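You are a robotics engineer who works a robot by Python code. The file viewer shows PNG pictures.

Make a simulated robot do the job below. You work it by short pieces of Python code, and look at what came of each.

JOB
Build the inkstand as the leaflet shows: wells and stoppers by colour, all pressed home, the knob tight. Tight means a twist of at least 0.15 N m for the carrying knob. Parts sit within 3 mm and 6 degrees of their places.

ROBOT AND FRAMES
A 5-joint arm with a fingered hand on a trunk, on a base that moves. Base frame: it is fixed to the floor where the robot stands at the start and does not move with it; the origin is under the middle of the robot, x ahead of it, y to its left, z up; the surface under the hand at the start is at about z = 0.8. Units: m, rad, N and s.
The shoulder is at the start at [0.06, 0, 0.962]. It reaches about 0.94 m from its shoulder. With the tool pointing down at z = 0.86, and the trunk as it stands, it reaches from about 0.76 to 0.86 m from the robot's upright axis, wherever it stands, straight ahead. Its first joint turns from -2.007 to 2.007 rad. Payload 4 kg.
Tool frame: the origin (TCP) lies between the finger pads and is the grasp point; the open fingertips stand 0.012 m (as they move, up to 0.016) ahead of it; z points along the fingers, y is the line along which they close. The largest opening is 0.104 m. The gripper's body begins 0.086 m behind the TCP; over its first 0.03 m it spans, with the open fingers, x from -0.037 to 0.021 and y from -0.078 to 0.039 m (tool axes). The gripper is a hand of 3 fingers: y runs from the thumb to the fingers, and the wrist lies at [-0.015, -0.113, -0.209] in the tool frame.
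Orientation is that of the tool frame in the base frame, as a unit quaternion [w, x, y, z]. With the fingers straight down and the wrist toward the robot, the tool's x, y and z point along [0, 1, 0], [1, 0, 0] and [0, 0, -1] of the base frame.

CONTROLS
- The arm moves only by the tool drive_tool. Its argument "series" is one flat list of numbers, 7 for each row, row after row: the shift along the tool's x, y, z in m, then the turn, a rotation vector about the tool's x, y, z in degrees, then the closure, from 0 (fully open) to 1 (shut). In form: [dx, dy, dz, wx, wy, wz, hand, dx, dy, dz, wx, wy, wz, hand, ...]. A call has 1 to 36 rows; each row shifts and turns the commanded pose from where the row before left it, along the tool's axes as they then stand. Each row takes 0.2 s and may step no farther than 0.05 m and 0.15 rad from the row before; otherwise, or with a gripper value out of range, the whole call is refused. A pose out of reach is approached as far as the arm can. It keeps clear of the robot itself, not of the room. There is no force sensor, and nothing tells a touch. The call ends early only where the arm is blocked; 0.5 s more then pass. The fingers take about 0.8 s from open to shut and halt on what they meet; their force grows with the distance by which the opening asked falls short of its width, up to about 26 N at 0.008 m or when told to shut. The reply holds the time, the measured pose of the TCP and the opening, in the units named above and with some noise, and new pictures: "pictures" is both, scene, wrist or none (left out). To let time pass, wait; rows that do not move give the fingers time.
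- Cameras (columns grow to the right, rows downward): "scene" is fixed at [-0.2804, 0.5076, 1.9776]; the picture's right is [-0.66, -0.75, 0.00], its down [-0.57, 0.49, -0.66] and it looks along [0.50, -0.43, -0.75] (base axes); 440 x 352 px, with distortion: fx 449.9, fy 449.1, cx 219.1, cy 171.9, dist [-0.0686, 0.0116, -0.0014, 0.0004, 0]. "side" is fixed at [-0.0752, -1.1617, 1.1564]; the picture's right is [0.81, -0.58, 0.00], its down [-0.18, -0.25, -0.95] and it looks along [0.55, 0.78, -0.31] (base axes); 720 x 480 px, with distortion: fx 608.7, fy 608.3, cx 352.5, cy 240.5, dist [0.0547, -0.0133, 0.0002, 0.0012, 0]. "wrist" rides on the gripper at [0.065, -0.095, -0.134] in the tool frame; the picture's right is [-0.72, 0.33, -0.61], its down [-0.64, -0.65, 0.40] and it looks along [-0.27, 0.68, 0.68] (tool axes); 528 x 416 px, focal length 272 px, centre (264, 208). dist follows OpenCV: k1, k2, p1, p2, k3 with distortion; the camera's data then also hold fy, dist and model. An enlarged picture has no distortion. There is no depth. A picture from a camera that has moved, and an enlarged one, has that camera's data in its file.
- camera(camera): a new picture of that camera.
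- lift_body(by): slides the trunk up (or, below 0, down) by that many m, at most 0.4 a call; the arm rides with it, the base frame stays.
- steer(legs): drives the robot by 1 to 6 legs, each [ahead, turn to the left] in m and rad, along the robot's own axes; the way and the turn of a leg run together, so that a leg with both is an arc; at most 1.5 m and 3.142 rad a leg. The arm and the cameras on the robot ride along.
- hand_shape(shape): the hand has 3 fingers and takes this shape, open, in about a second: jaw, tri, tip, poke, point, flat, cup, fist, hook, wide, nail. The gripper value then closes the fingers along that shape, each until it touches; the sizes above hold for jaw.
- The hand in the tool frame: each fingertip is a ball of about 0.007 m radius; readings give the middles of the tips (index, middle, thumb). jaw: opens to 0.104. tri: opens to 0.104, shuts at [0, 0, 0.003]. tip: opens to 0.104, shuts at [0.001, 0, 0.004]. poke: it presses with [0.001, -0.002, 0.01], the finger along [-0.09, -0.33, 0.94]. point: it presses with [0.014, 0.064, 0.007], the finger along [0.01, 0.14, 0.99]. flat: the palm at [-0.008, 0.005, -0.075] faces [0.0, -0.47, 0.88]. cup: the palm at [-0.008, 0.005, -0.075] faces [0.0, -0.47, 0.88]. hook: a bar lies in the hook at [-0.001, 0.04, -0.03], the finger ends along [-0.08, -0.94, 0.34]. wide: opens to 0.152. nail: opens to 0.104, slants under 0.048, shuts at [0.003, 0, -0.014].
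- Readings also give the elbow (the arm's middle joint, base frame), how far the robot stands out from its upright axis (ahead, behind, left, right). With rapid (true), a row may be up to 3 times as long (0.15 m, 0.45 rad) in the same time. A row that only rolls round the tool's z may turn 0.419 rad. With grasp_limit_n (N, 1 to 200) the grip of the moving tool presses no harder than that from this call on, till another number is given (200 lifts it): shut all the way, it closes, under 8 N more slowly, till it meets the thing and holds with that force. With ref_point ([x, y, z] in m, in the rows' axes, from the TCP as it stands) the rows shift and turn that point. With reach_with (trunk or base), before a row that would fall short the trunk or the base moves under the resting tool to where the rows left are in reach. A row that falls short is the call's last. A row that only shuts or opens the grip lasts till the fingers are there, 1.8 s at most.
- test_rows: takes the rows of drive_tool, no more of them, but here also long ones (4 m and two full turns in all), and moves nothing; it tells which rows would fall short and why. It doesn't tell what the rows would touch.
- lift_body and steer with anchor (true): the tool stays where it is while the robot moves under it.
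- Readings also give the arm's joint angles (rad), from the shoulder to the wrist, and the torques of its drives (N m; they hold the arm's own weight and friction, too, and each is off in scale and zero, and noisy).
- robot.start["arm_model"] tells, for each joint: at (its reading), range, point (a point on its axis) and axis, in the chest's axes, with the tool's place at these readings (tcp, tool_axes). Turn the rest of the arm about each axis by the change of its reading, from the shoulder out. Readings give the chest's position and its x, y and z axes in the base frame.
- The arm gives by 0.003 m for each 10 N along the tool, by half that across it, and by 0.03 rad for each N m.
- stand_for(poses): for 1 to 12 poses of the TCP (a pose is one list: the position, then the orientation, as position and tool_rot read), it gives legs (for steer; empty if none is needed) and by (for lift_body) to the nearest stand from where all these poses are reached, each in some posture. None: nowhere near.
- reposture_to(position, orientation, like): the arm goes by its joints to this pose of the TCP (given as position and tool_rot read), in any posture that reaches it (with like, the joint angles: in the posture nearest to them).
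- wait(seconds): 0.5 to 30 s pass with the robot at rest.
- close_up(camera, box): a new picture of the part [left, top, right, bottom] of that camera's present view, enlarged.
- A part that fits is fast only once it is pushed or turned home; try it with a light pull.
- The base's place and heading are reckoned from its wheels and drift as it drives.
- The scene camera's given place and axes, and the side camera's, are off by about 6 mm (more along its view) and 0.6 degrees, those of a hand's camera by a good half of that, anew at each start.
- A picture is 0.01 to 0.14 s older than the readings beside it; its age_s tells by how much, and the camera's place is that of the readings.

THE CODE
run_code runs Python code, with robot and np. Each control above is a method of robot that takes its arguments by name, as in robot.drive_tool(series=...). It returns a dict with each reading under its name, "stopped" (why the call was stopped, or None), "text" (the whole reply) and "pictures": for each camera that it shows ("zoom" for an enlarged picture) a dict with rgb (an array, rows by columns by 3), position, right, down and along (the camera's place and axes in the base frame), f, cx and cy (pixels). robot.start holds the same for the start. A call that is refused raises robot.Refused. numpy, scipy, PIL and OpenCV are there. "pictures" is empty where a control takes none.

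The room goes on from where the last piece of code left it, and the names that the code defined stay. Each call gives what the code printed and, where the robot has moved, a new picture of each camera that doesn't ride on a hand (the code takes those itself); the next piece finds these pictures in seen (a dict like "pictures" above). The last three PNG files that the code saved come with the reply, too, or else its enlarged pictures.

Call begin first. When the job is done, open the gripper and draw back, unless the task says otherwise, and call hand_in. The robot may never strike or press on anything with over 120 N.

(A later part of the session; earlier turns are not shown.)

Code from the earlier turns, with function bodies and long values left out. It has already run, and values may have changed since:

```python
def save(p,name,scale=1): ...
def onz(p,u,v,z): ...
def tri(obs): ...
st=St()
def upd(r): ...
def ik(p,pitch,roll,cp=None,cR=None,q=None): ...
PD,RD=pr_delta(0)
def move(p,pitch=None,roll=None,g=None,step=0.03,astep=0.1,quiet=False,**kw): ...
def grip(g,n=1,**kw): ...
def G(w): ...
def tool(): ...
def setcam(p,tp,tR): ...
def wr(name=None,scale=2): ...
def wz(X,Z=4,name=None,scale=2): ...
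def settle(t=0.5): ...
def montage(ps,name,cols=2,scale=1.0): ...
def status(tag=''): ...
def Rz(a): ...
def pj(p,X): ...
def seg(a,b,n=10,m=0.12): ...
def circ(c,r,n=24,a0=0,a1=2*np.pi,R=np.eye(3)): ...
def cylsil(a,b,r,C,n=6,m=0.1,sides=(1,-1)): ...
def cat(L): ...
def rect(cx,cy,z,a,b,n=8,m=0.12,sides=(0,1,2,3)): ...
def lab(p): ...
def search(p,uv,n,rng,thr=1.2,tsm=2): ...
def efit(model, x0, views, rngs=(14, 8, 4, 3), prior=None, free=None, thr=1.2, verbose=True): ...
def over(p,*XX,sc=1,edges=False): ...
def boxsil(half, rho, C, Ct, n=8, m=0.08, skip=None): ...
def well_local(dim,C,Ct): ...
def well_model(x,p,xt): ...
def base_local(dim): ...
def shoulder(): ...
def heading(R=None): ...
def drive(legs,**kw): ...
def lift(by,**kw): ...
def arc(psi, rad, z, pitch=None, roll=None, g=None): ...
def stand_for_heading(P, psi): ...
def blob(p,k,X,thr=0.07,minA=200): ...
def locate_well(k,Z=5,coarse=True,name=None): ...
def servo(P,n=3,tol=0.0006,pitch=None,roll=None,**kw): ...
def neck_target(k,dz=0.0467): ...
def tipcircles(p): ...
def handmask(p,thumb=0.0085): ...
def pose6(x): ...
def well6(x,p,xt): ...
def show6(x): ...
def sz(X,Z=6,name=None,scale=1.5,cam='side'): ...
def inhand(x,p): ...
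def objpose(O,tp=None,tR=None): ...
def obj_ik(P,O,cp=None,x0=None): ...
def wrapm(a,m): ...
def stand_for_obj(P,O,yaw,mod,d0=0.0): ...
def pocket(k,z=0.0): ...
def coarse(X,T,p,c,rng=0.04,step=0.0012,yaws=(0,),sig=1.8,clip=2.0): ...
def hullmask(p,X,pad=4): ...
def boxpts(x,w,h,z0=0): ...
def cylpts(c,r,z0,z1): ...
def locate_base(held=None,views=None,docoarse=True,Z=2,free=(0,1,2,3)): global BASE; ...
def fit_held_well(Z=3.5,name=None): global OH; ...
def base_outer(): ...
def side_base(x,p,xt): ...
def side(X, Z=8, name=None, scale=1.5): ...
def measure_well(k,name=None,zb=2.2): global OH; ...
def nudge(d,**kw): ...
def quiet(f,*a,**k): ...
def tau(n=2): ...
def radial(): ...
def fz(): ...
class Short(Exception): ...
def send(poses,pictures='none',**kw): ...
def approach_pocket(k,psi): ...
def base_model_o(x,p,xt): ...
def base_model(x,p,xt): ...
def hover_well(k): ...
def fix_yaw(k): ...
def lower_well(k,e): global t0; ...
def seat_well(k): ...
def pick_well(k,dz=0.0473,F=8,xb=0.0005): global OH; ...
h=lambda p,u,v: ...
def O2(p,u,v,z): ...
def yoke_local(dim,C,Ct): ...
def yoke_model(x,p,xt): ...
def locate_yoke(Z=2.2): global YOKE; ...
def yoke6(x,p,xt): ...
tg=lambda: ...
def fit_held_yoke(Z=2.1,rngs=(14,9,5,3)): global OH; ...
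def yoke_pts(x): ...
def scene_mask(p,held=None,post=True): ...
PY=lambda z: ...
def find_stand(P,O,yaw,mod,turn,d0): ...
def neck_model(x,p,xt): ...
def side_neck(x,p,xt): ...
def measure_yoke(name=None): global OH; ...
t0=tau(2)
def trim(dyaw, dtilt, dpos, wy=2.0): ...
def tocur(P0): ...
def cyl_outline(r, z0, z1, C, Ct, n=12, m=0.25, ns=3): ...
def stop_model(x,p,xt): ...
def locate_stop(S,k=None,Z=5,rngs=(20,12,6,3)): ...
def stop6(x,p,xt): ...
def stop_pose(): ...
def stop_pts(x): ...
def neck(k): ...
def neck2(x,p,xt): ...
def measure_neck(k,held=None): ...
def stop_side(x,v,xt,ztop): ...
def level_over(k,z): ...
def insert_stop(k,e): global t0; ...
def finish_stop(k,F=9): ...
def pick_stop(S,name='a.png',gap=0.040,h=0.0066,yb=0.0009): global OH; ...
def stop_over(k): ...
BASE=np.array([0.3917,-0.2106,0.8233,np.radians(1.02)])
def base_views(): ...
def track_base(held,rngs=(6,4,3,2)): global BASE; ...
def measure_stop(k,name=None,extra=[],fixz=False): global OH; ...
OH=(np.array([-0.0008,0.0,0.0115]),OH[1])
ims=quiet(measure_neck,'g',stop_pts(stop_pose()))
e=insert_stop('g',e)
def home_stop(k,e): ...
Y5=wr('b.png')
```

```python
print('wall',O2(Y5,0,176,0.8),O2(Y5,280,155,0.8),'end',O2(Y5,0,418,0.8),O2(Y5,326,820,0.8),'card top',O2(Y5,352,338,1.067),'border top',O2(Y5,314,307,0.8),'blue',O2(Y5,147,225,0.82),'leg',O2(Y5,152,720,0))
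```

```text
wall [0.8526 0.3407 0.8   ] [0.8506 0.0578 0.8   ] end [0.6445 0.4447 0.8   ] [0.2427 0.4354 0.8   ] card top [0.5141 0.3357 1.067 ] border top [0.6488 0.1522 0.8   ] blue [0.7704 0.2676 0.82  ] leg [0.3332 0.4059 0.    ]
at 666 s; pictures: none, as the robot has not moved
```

```python
SB=O2(Y5,147,225,0.82)
drive([[0.26,0]])
move([0.68,0.33,1.12],PD,RD,quiet=True); move([0.71,0.29,0.96],quiet=True); move([SB[0]-0.012,SB[1]+0.005,0.89],step=0.015); settle()
SB,p=locate_stop(SB,'b'); wr('b.png')
pick_stop(SB)
```

```text
base [ 0.4551  0.8196 -0.011 ] -0.6 shoulder [0.513  0.8149 1.3073] tcp [0.6627 0.4116 1.1876] stopped None
 tool [0.7589 0.273  0.8889] err mm [ 0.6  0.4 -1.1] rot [0.26 0.1  0.04] gap 0.0349 q [ 1.161  1.133  1.648 -0.279  0.   ] tau [ -0.67 -19.03  -3.61  -0.56  -0.09] t 674.0
coarse [-1.5686  1.4927] 9384
fit inl 16/19 rms 0.72 sd*1e3 [0.08 0.07]
stopper [0.7692 0.2682 0.8085]
grip 0.6153846153846154 gap 0.0396 tips [[0.0085, 0.027, 0.0037], [-0.0074, 0.0269, 0.0045], [-0.0011, -0.0278, 0.0023]]
servo left mm [ 0.3 -0.2 -1. ] tool [0.7687 0.2693 0.8497] head -66.47
fit inl 15/18 rms 0.70 sd*1e3 [0.06 0.07]
stopper [0.7689 0.2683 0.8085]
servo left mm [ 0.2  0.1 -0.7] tool [0.7685 0.2691 0.8344] head -66.47
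fit inl 16/22 rms 0.67 sd*1e3 [0.06 0.07]
stopper [0.7688 0.2692 0.8085]
err [  0.3161   0.7108 -15.5901]
servo left mm [ 0.8 -1.2  1. ] tool [0.7678 0.2713 0.8177] head -66.47
fit inl 12/20 rms 0.74 sd*1e3 [0.09 0.09]
stopper [0.7692 0.2687 0.8085]
grasp err [ 1.2057 -1.602   1.006 ]
fit inl 13/22 rms 0.68 sd*1e3 [0.07 0.07]
stopper [0.7688 0.269  0.8085]
grasp err [ 0.3606 -0.9788  0.0333]
grip 1.0 gap 0.0216 tips [[0.0093, 0.015, 0.0037], [-0.009, 0.0137, 0.0045], [0.0002, -0.019, 0.0029]]
grip 1.0 gap 0.0178 tips [[0.0096, 0.014, 0.0035], [-0.009, 0.0137, 0.0045], [-0.0003, -0.0197, 0.0028]]
fit inl 13/13 rms 0.26 sd*1e3 [0.03 0.06 0.03 5.08 6.33]
held [ 0.7682  0.2705  0.8361 -0.002  -0.007 ] [-0.199  -1.3686 10.1693] 0.0178 [ 0.0096  0.014   0.0035 -0.009   0.0137  0.0045 -0.0003 -0.0197  0.0028]
at 690 s; pictures: scene, side, b.png, a.png
```

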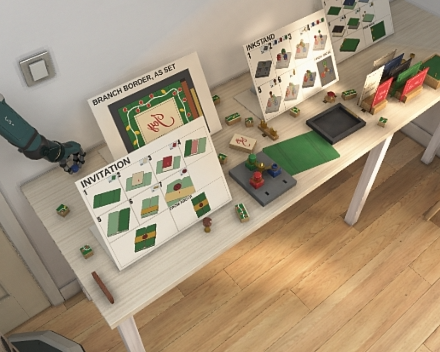

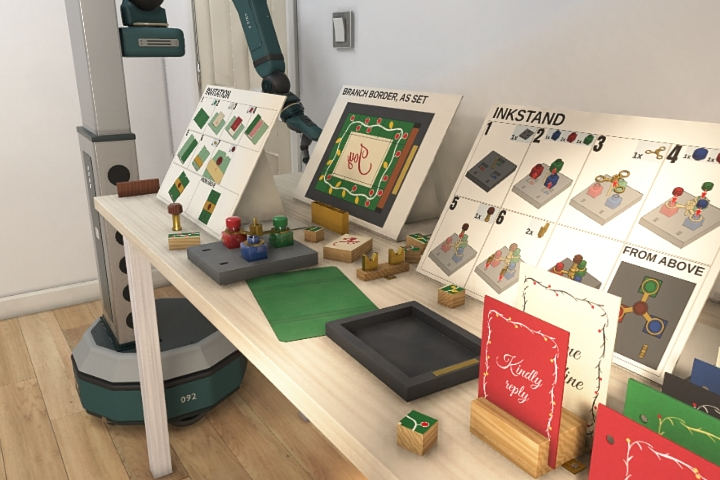

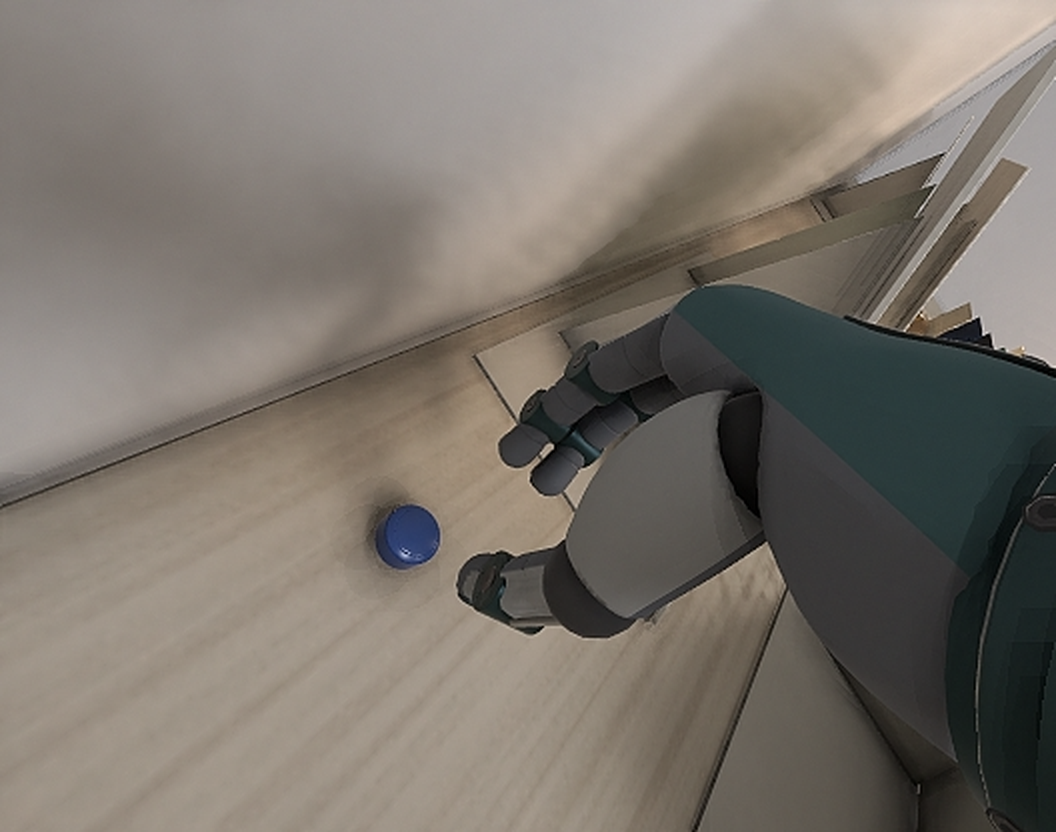

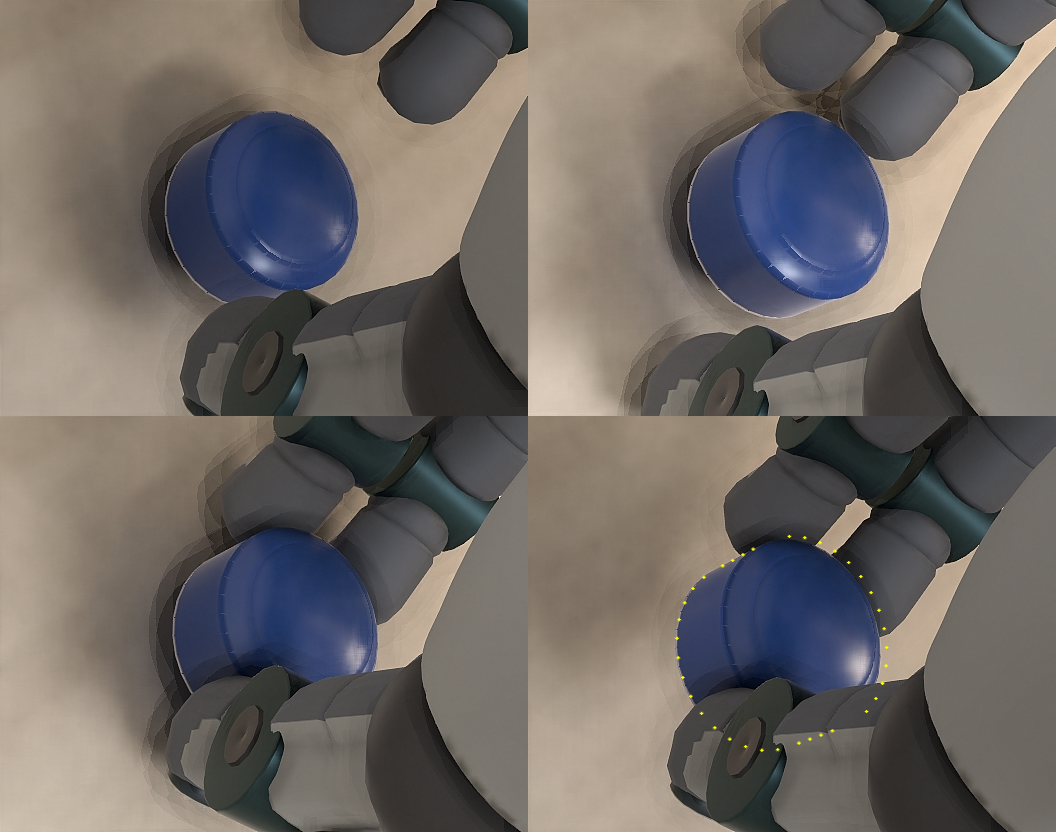

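```python
move([0.70,0.30,0.95],step=0.02,quiet=True); move([0.64,0.395,1.19],step=0.025,quiet=True)
drive([[-0.56,0]])
arc(np.radians(-25),0.45,1.19)
drive([[0,np.radians(-90.5)]])
arc(np.radians(-25),0.45,1.19)
drive([[0.87,0]])
move([0.34,-0.22,1.06],quiet=True); settle()
vs=locate_base(stop_pts(stop_pose()),Z=2.2); print(st.gap)
save({'rgb':over(vs[0],base_model(BASE,vs[0],0)[0],sc=2)},'a.png')
```

```text
base [-0.0998  0.8195  0.002 ] 0.1 shoulder [-0.0374  0.8209  1.3071] tcp [0.0925 0.4007 1.19  ] stopped None
 tool [0.3717 0.6315 1.1905] err mm [1.3 0.7 0.5] rot [ 0.23  0.04 -0.06] gap 0.0182 q [0.466 0.119 2.3   0.08  0.005] tau [-0.99 -8.77 -6.55 -0.61 -0.12] t 700.2
base [-0.098   0.8199 -1.54  ] -88.2 shoulder [-0.098   0.7614  1.3092] tcp [-0.2742  0.3444  1.1896] stopped None
 tool [0.3071 0.5702 1.19  ] err mm [-2.7 -1.1 -0. ] rot [ 0.02  0.04 -0.29] gap 0.018 q [-1.066  0.106  2.318  0.073  0.   ] tau [-0.87 -9.15 -5.54 -0.71 -0.07] t 708.9
base [-0.0748 -0.0485 -1.535 ] -87.9 shoulder [-0.0727 -0.1065  1.3076] tcp [ 0.3346 -0.293   1.1893] stopped None
coarse 1.54 [11.6  8.   0. ] 0.0
fit inl 107/114 rms 0.54 sd*1e3 [0.09 0.1  0.28 0.95]
base [ 0.4025 -0.2001  0.8247] 2.16
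0.0181
at 716 s; pictures: scene, side, a.png
```

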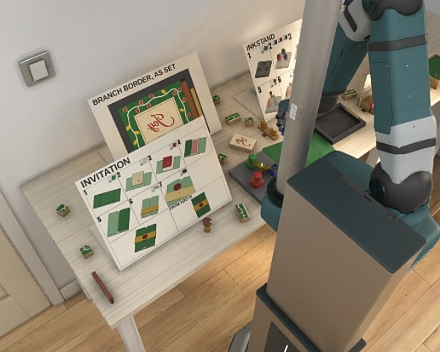

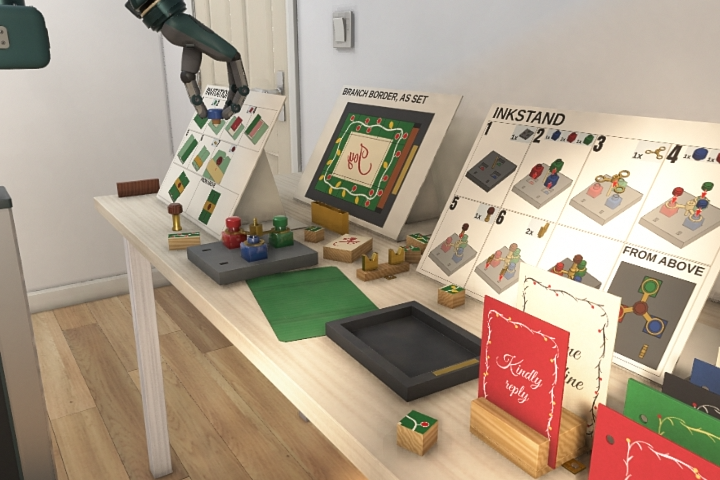

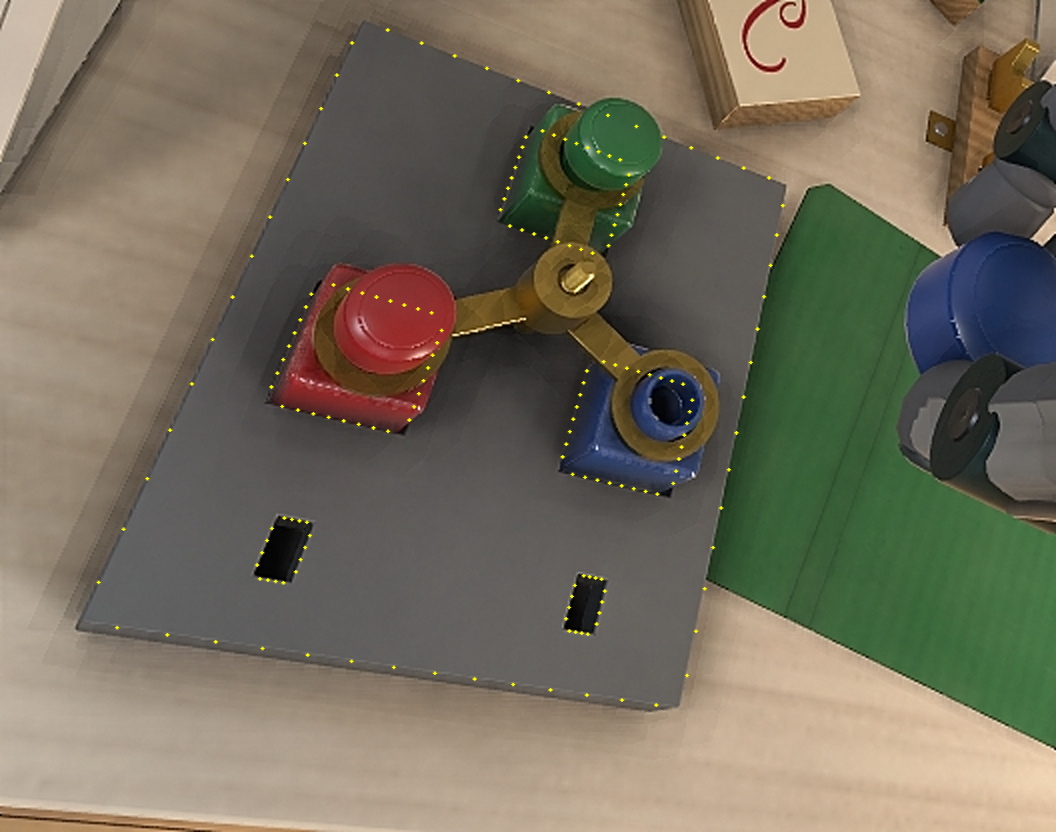

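```python
def stop_over(k):
    p=neck(k)+[0,0,0.06]-ik(neck(k),st.pitch,st.roll)[1]@OH[0]; move(p+[0,0,0.05],quiet=True); settle(); track_base(stop_pts(stop_pose()),(8,5,3,2))
    move(p,quiet=True); settle(); track_base(stop_pts(stop_pose()))
    p=neck(k)+[0,0,0.034]-st.Rc@OH[0]; move(p,quiet=True,step=0.012); settle()
    vs=track_base(stop_pts(stop_pose())); print('heading',np.degrees(heading()-BASE[3]))
    ims=measure_neck(k,stop_pts(stop_pose())); return measure_stop(k,'a.png',[over(v,base_model(BASE,v,0)[0]) for v in vs]+ims,fixz=True)
OH=(np.array([0,-0.0005,0.0112]),OH[1])
e=stop_over('b')
```

```text
fit inl 169/170 rms 0.64 sd*1e3 [0.06 0.07 0.17 0.84]
BASE [ 0.4015 -0.2003  0.8233] 2.04
fit inl 171/184 rms 0.65 sd*1e3 [0.06 0.06 0.15 0.83]
BASE [ 0.4011 -0.2003  0.8228] 1.99
fit inl 101/108 rms 0.46 sd*1e3 [0.03 0.04 0.09 0.54]
BASE [ 0.4018 -0.2002  0.8241] 2.05
heading -20.465281232186175
fit inl 55/72 rms 0.57 sd*1e3 [0.03 0.03 0.03]
NECK b off nominal [ 0.05  0.37 35.32]
fit inl 146/163 rms 0.65 sd*1e3 [0.05 0.06 0.14 0.7 ]
BASE [ 0.4017 -0.2006  0.8235] 2.03
fit inl 44/50 rms 0.67 sd*1e3 [0.05 0.06 0.03 4.02 7.03]
STOP plug end err mm [-0.42 -2.08 25.15] tilt [1.   0.43] in hand [-1.35 -0.1  11.55] 0.0177
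at 721 s; pictures: scene, side, a.png
```

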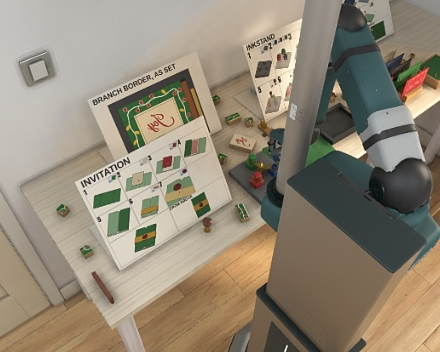

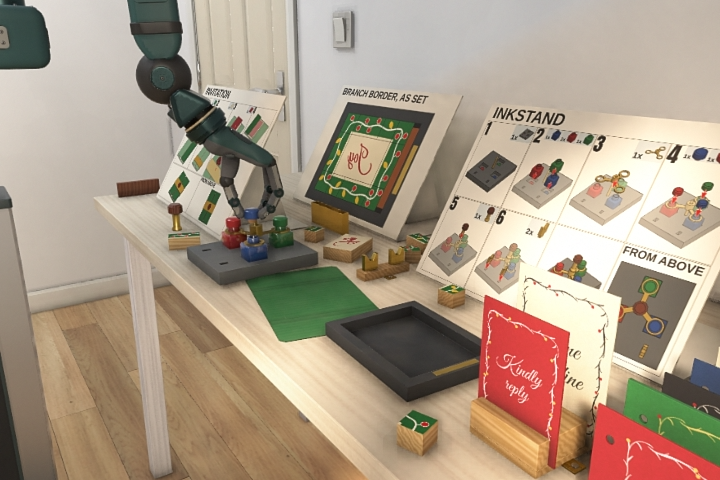

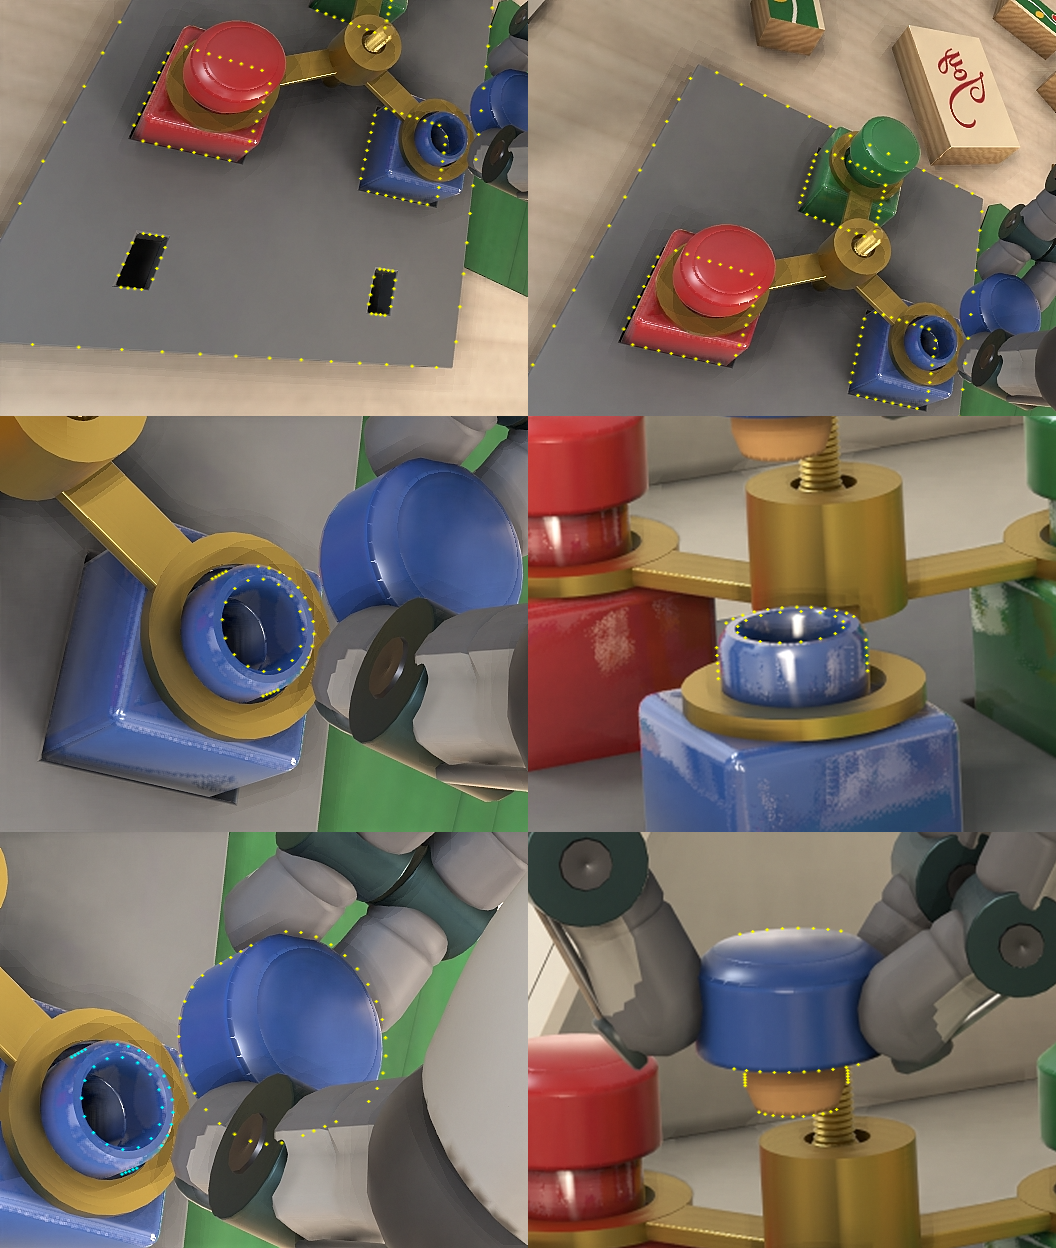

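```python
level_over('b',0.005); e=quiet(measure_stop,'b')
e=insert_stop('b',e)
import shutil; shutil.copy('a.png','b.png')
if e[2]<-0.001 and fz()<2: home_stop('b',e)
```

```text
BASE [ 0.4013 -0.201   0.8237] 2.06
STOP plug end err mm [-0.41  1.47  4.83] tilt [-0.63  0.33] in hand [-0.86 -0.55 10.95] 0.018
BASE [ 0.4015 -0.2006  0.8239] 2.1
STOP plug end err mm [-0.18 -0.41  0.89] tilt [-0.52  0.51] in hand [-0.85 -0.53 10.97] 0.018
F -0.1
BASE [ 0.4009 -0.2001  0.8236] 2.12
STOP plug end err mm [ 0.43 -0.45 -1.04] tilt [-0.67  0.45] in hand [-1.15 -0.4  11.05] 0.018
F -0.4 z 0.8752
BASE [ 0.401  -0.2001  0.8237] 2.1
STOP plug end err mm [ 0.85 -0.38 -2.77] tilt [-0.7   0.73] in hand [-1.26 -0.39 10.97] 0.018
F -0.8 z 0.8734
BASE [ 0.4009 -0.2003  0.8233] 2.09
STOP plug end err mm [ 0.67 -0.23 -4.32] tilt [-0.49  0.83] in hand [-1.18 -0.6  11.01] 0.0179
F -0.8 z 0.8702
BASE [ 0.4007 -0.2002  0.8231] 2.09
STOP plug end err mm [ 0.14 -0.06 -7.23] tilt [-0.39  0.68] in hand [-1.02 -0.59 10.95] 0.0179
F 1.0 z 0.8698
F 4.1 z 0.869
F 8.0 z 0.8683
F 8.7 z 0.8669
pull -1.7 z 0.8682
at 738 s; pictures: scene, side, b.png, a.png
```

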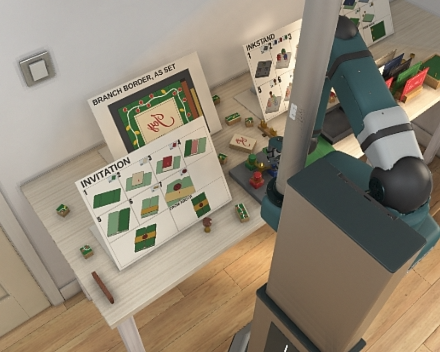

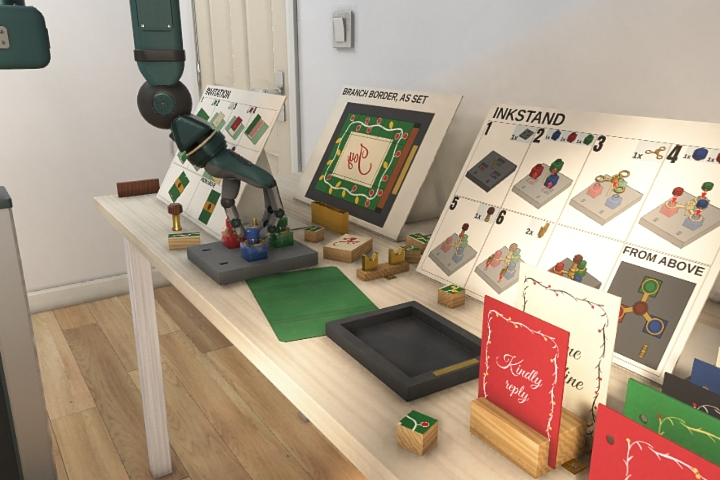

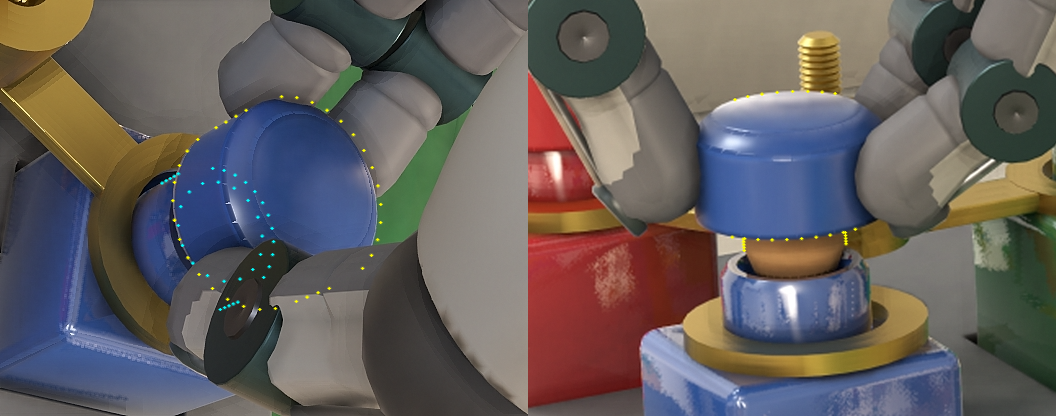

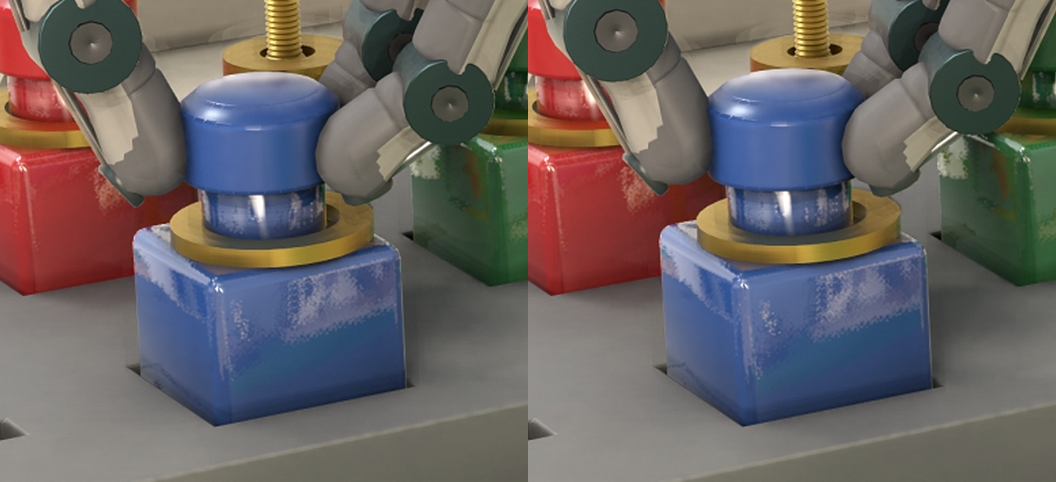

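```python
nudge([0,0,0.0015],step=0.001); B=side(neck('b')-[0,0,0.012],10)
finish_stop('b',8); A=side(neck('b')-[0,0,0.012],10)
montage([A['rgb'][:,96:624],B['rgb'][:,96:624]],'a.png')
side(BASE[:3]+[0,0,0.025],6,'b.png')
upd(robot.hand_shape(shape='poke')); st.g=0; print(st.r['text']); grip(0.0); sz(tool()[0]+[-0.03,-0.05,0.03],5,'c.png');
```

```text
F 8.2
BASE [ 0.4011 -0.2004  0.8222] 2.1
STOP plug end err mm [-1.07  1.11 -9.84] tilt [-1.39 -0.7 ] in hand [-0.73 -2.21  9.8 ] 0.018
grip 0.673076923076923 gap 0.0355 tips [[0.0091, 0.0241, 0.0036], [-0.0088, 0.0252, 0.0046], [0.0001, -0.0256, 0.0031]]
clock: 750.9
position: [0.3807, -0.24, 0.9537]
tool_rot: [0.003, 0.813, 0.582, 0.008]
finger_gap: 0.0
shape: poke
fingertips: [[0.0018, 0.0027, 0.0039], [-0.0088, -0.0042, -0.0424], [0.0121, -0.0016, -0.0381]]
joint angles: [-1.215, 0.831, 0.0, 2.194, 0.0, -0.545, 0.014]
joint torques: [-0.76, -15.01, 0.06, -2.14, 0.01, -0.56, -0.19]
elbow: [0.1887, -0.196, 1.5069]
trunk travel left (down, up): [-0.821, 0.169]
robot x, y, heading: [-0.0748, -0.0484, -1.537]
stands out: [0.286, 0.286, 0.49, 0.326]
chest position: [-0.0737, -0.0465, 1.3073]
chest axes: [[0.0374, -0.9993, 0.0], [0.9993, 0.0374, -0.0002], [0.0002, 0.0, 1.0]]
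grip 0.0 gap 0.0 tips [[0.003, -0.0001, 0.0024], [-0.0085, -0.0039, -0.047], [0.0064, -0.0041, -0.0406]]
at 752 s; pictures: scene, side, a.png, b.png, c.png
```

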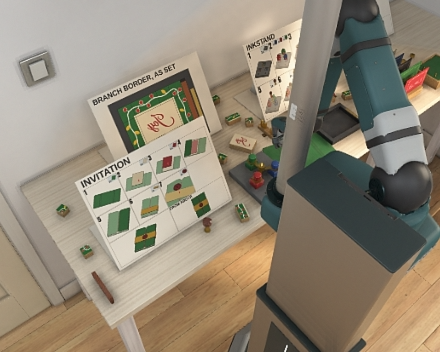

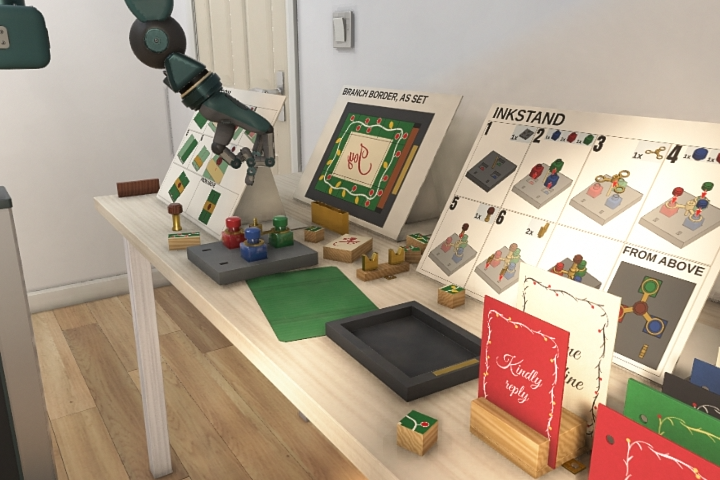

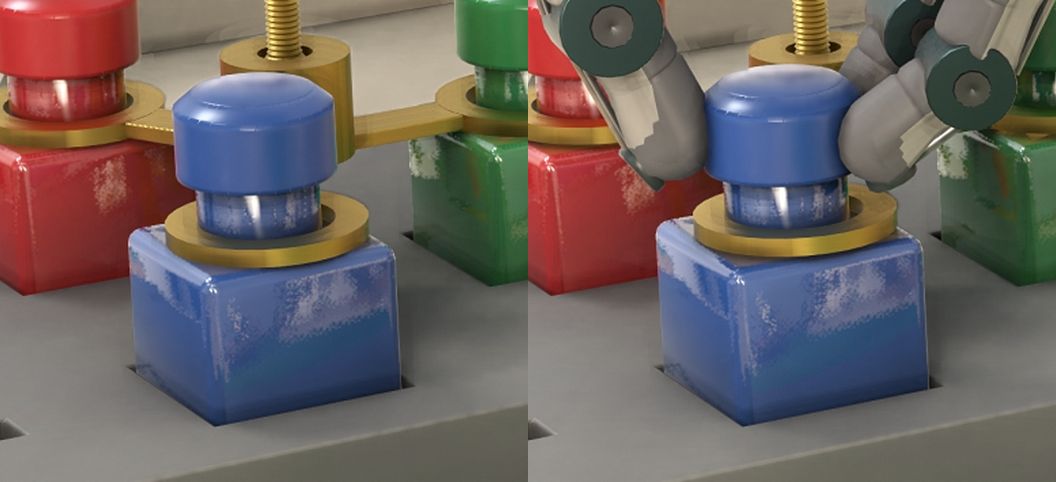

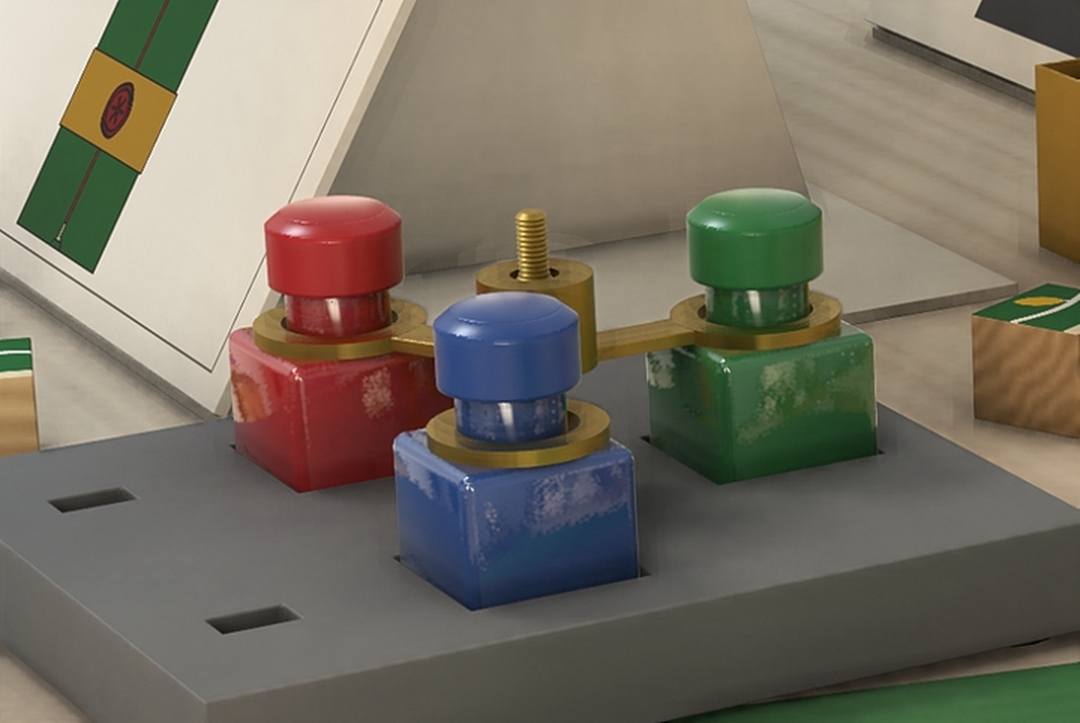

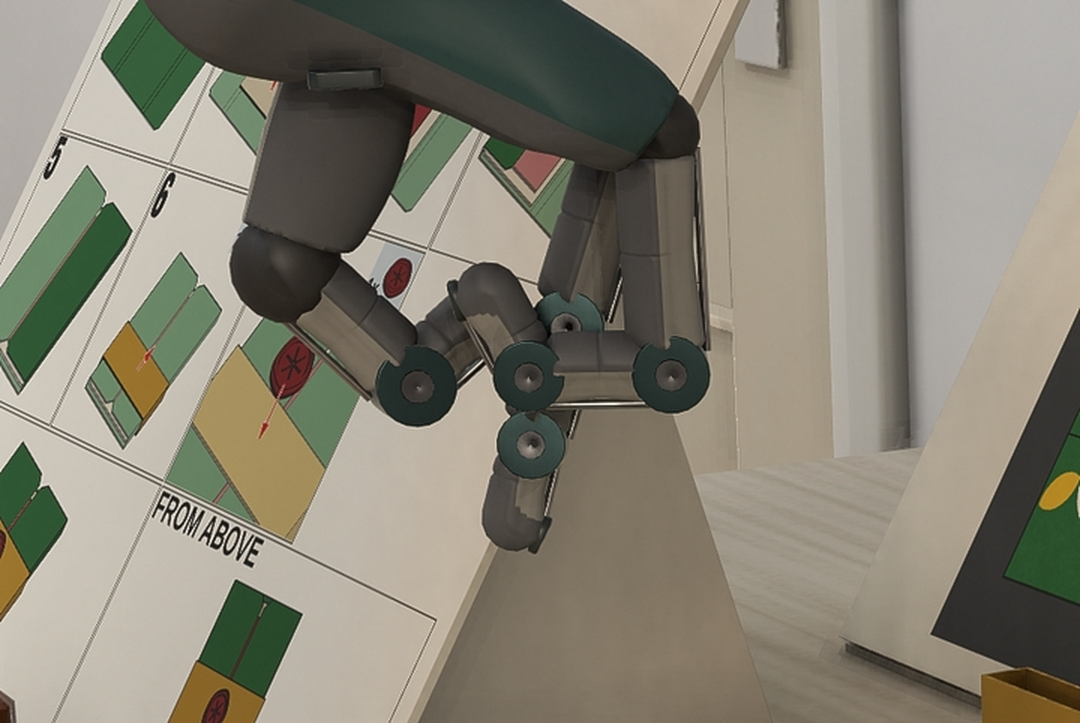

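```python
BASE[2]=0.8234
before=side(BASE[:3]+[0,0,0.025],6)
def press_at(P,F=20,hover=0.02):
    global t0
    R=ik(P,PD,RD)[1]; T=np.array(P)-R@(st.tips[0]+[0,0,0.007])
    move(T+[0,0,0.04],PD,RD,quiet=True); servo(T+[0,0,0.005],step=0.012); t0=tau(2); log=[]
    for i in range(12):
        nudge([0,0,-0.0025],step=0.0015); log.append((float(tool()[0][2].round(4)),float(fz().round(1))))
        if fz()>F: break
    print(log); move(st.pc+[0,0,0.015],step=0.005,quiet=True); move(T+[0,0,0.04],quiet=True)
for k in 'brg': press_at(pocket(k,0.0492))
after=side(BASE[:3]+[0,0,0.025],6)
montage([before,after],'a.png',cols=1,scale=1.4)
```

```text
servo left mm [ 0.2 -0.5  0.2] tool [ 0.3785 -0.2435  0.8868] head -18.97
[(0.8854, -1.3), (0.8834, 3.1), (0.8826, 9.1), (0.8825, 13.3), (0.8834, 17.2), (0.8844, 22.5)]
servo left mm [-0.7  0.3  0.3] tool [ 0.3765 -0.1647  0.8876] head -9.13
[(0.8851, -1.5), (0.8833, 1.8), (0.8843, 8.6), (0.8838, 11.8), (0.8825, 17.5), (0.883, 21.8)]
servo left mm [ 0.1  0.6 -0.3] tool [ 0.4466 -0.2014  0.8875] head -12.17
[(0.8849, 0.1), (0.8837, 5.9), (0.8835, 11.8), (0.8839, 13.5), (0.8826, 17.3), (0.8832, 23.1)]
at 794 s; pictures: scene, side, a.png
```

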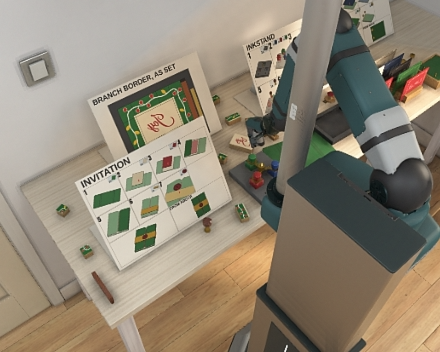

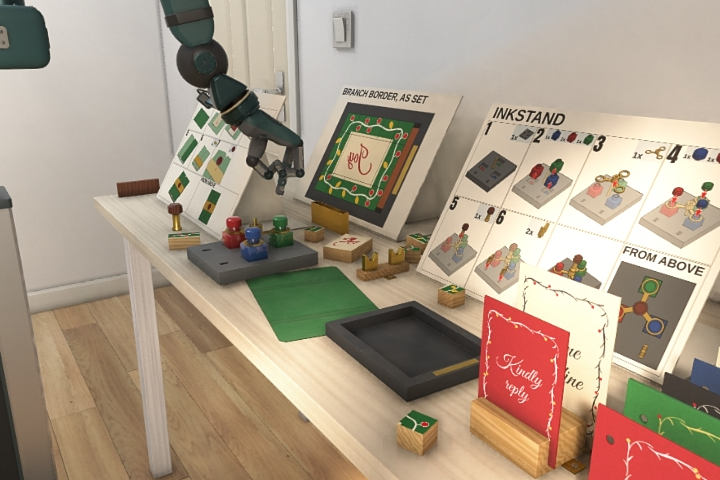

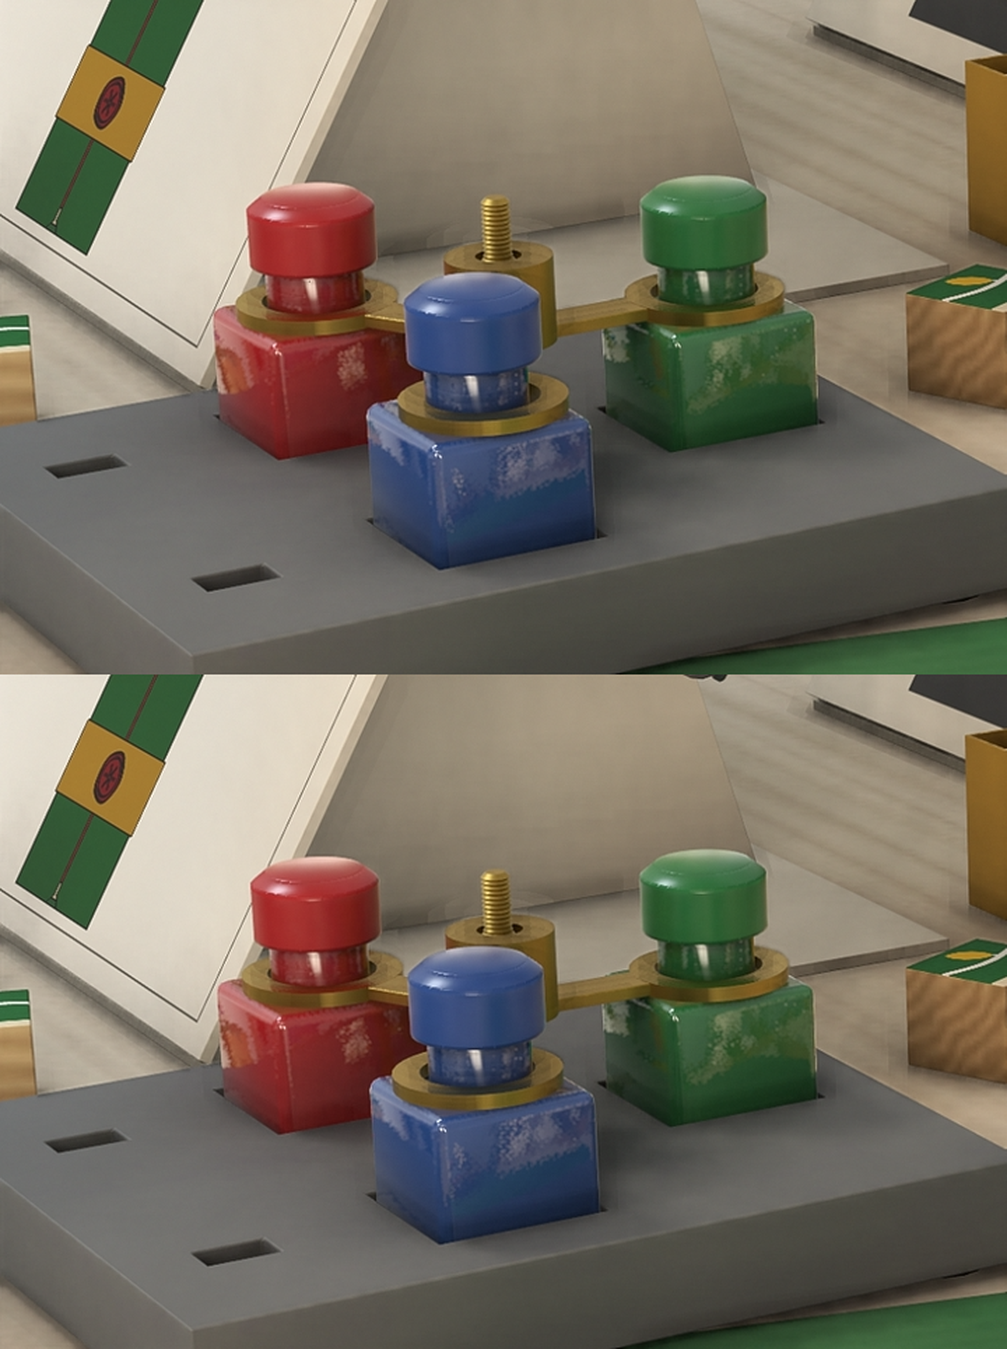

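```python
move([0.36,-0.17,1.0],quiet=True)
upd(robot.hand_shape(shape='tri')); st.g=0; grip(G(0.042))
KN=tocur([0.328,0.016,0.80]); print(KN)
drive([[-0.24,0]])
move([KN[0]-0.01,KN[1]-0.01,0.97],PD,RD); settle()
KV=[wz(KN+[0,0,0.03],4)]
move([KN[0]-0.005,KN[1]-0.045,0.91],quiet=True); settle(); KV.append(wz(KN+[0,0,0.03],3.5))
KS=sz([0.328,0.016,0.828],14)
montage(KV+[KS['rgb'][30:446,96:624]],'a.png'); print(KS['f'],np.linalg.norm(KS['position']-[0.328,0.016,0.828]))
```

```text
grip 0.596153846153846 gap 0.0408 tips [[0.0084, 0.0283, 0.0037], [-0.009, 0.0281, 0.0044], [-0.001, -0.0293, 0.0036]]
[0.3401 0.066  0.8001]
base [-0.0819  0.1977 -1.531 ] -87.7 shoulder [-0.0814  0.137   1.3078] tcp [0.3514 0.0736 0.9996] stopped None
 tool [0.3287 0.0548 0.9719] err mm [-1.4 -1.2  1.9] rot [ 0.14 -0.05  0.15] gap 0.0424 q [-1.302  0.737  2.374 -0.616 -0.002] tau [ -0.09 -13.86  -1.98  -0.54  -0.12] t 800.8
8576.0 1.287489665977945
at 803 s; pictures: scene, side, a.png
```

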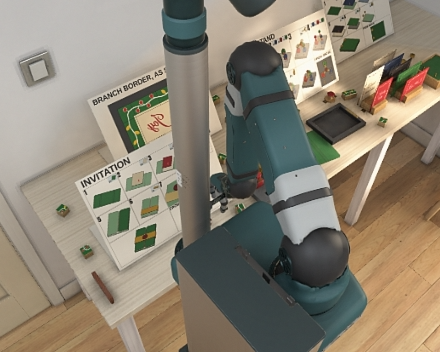

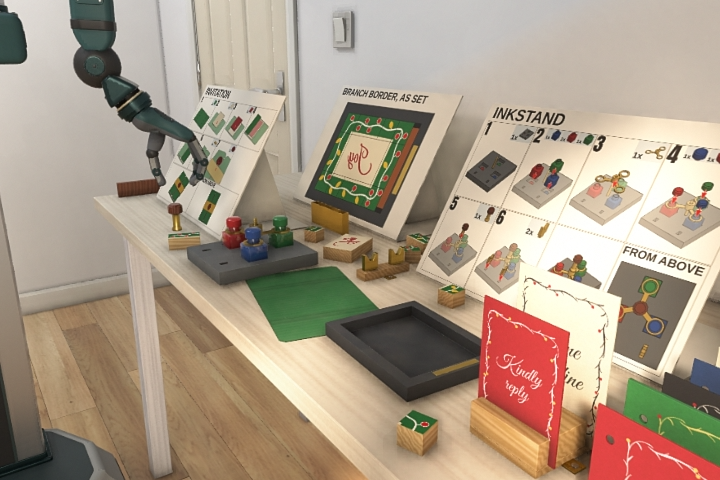

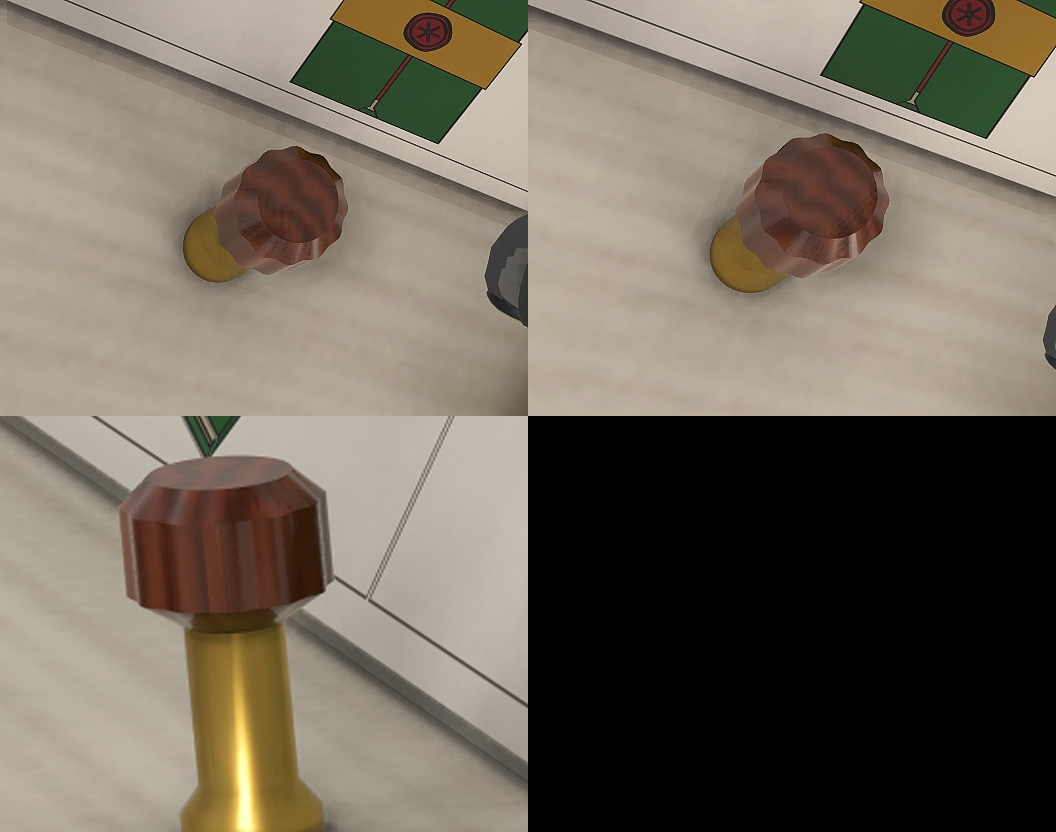

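```python
KS=sz([0.324,0.013,0.822],10)
def knob_local(dim,C,Ct,sidev=False):
    rf,rs,rh,z1,z2,H,rt=dim; a=np.arctan2(Ct[1],Ct[0]); el=np.arctan2(Ct[2]-0.03,np.hypot(Ct[0],Ct[1]))
    if el<0.6:
        return cat([circ([0,0,0],rf,12,a-1.3,a+1.3),cylsil([0,0,0.010],[0,0,0.028],rs,C,8),cylsil([0,0,z1],[0,0,z2],rh,C,5,0.15),circ([0,0,H],rt,16),circ([0,0,z1],rh,8,a-0.7,a+0.7),cylsil([0,0,0.0003],[0,0,0.003],rf,C,2)])
    return cat([circ([0,0,0.001],rf,12,a-1.4,a+1.4),circ([0,0,H],rt,16),cyl_outline(rh,z1,z2,C,Ct,12,0.2,3)])
def knob_model(x,p,xt):
    o=x[10:13] if p is KS else x[:3]; ot=xt[10:13] if p is KS else xt[:3]
    X,T=knob_local(x[3:10],p['position']-o,p['position']-ot); return X+o,T
f0=onz(KV[0],217,245,0.801); print(f0,tri([(KV[0],298,202),(KV[1],830-528,191)]))
x=np.r_[f0[:2],0.8,0.0098,0.0068,0.0143,0.037,0.050,0.054,0.0098,0.325,0.012,0.8]
X,T=knob_model(x,KS,x); d,_=coarse(X,T,KS,x[10:13],rng=0.03,step=0.0006); x[10:13]+=d
xk=efit(knob_model,x,KV+[KS],rngs=(16,10,6,4,3),free=[0,1,3,4,5,6,7,8,9,10,12]); print(xk)
montage([over(v,knob_model(xk,v,xk)[0]) for v in KV]+[over(KS,knob_model(xk,KS,xk)[0])[:,96:624]],'a.png')
```

```text
[0.3361 0.0662 0.801 ] (array([0.3341, 0.067 , 0.8611]), [0.0004, 0.0004])
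coarse 1.94 [-4.8 -6.   0. ] 0.0
fit inl 132/175 rms 0.55 sd*1e3 [0.07 0.05 0.07 0.03 0.04 0.07 0.27 0.06 0.04 0.03 0.05]
[0.3371 0.0649 0.8    0.01   0.0069 0.0141 0.0369 0.0498 0.0537 0.0099 0.3204 0.006  0.8002]
at 803 s; pictures: a.png
```

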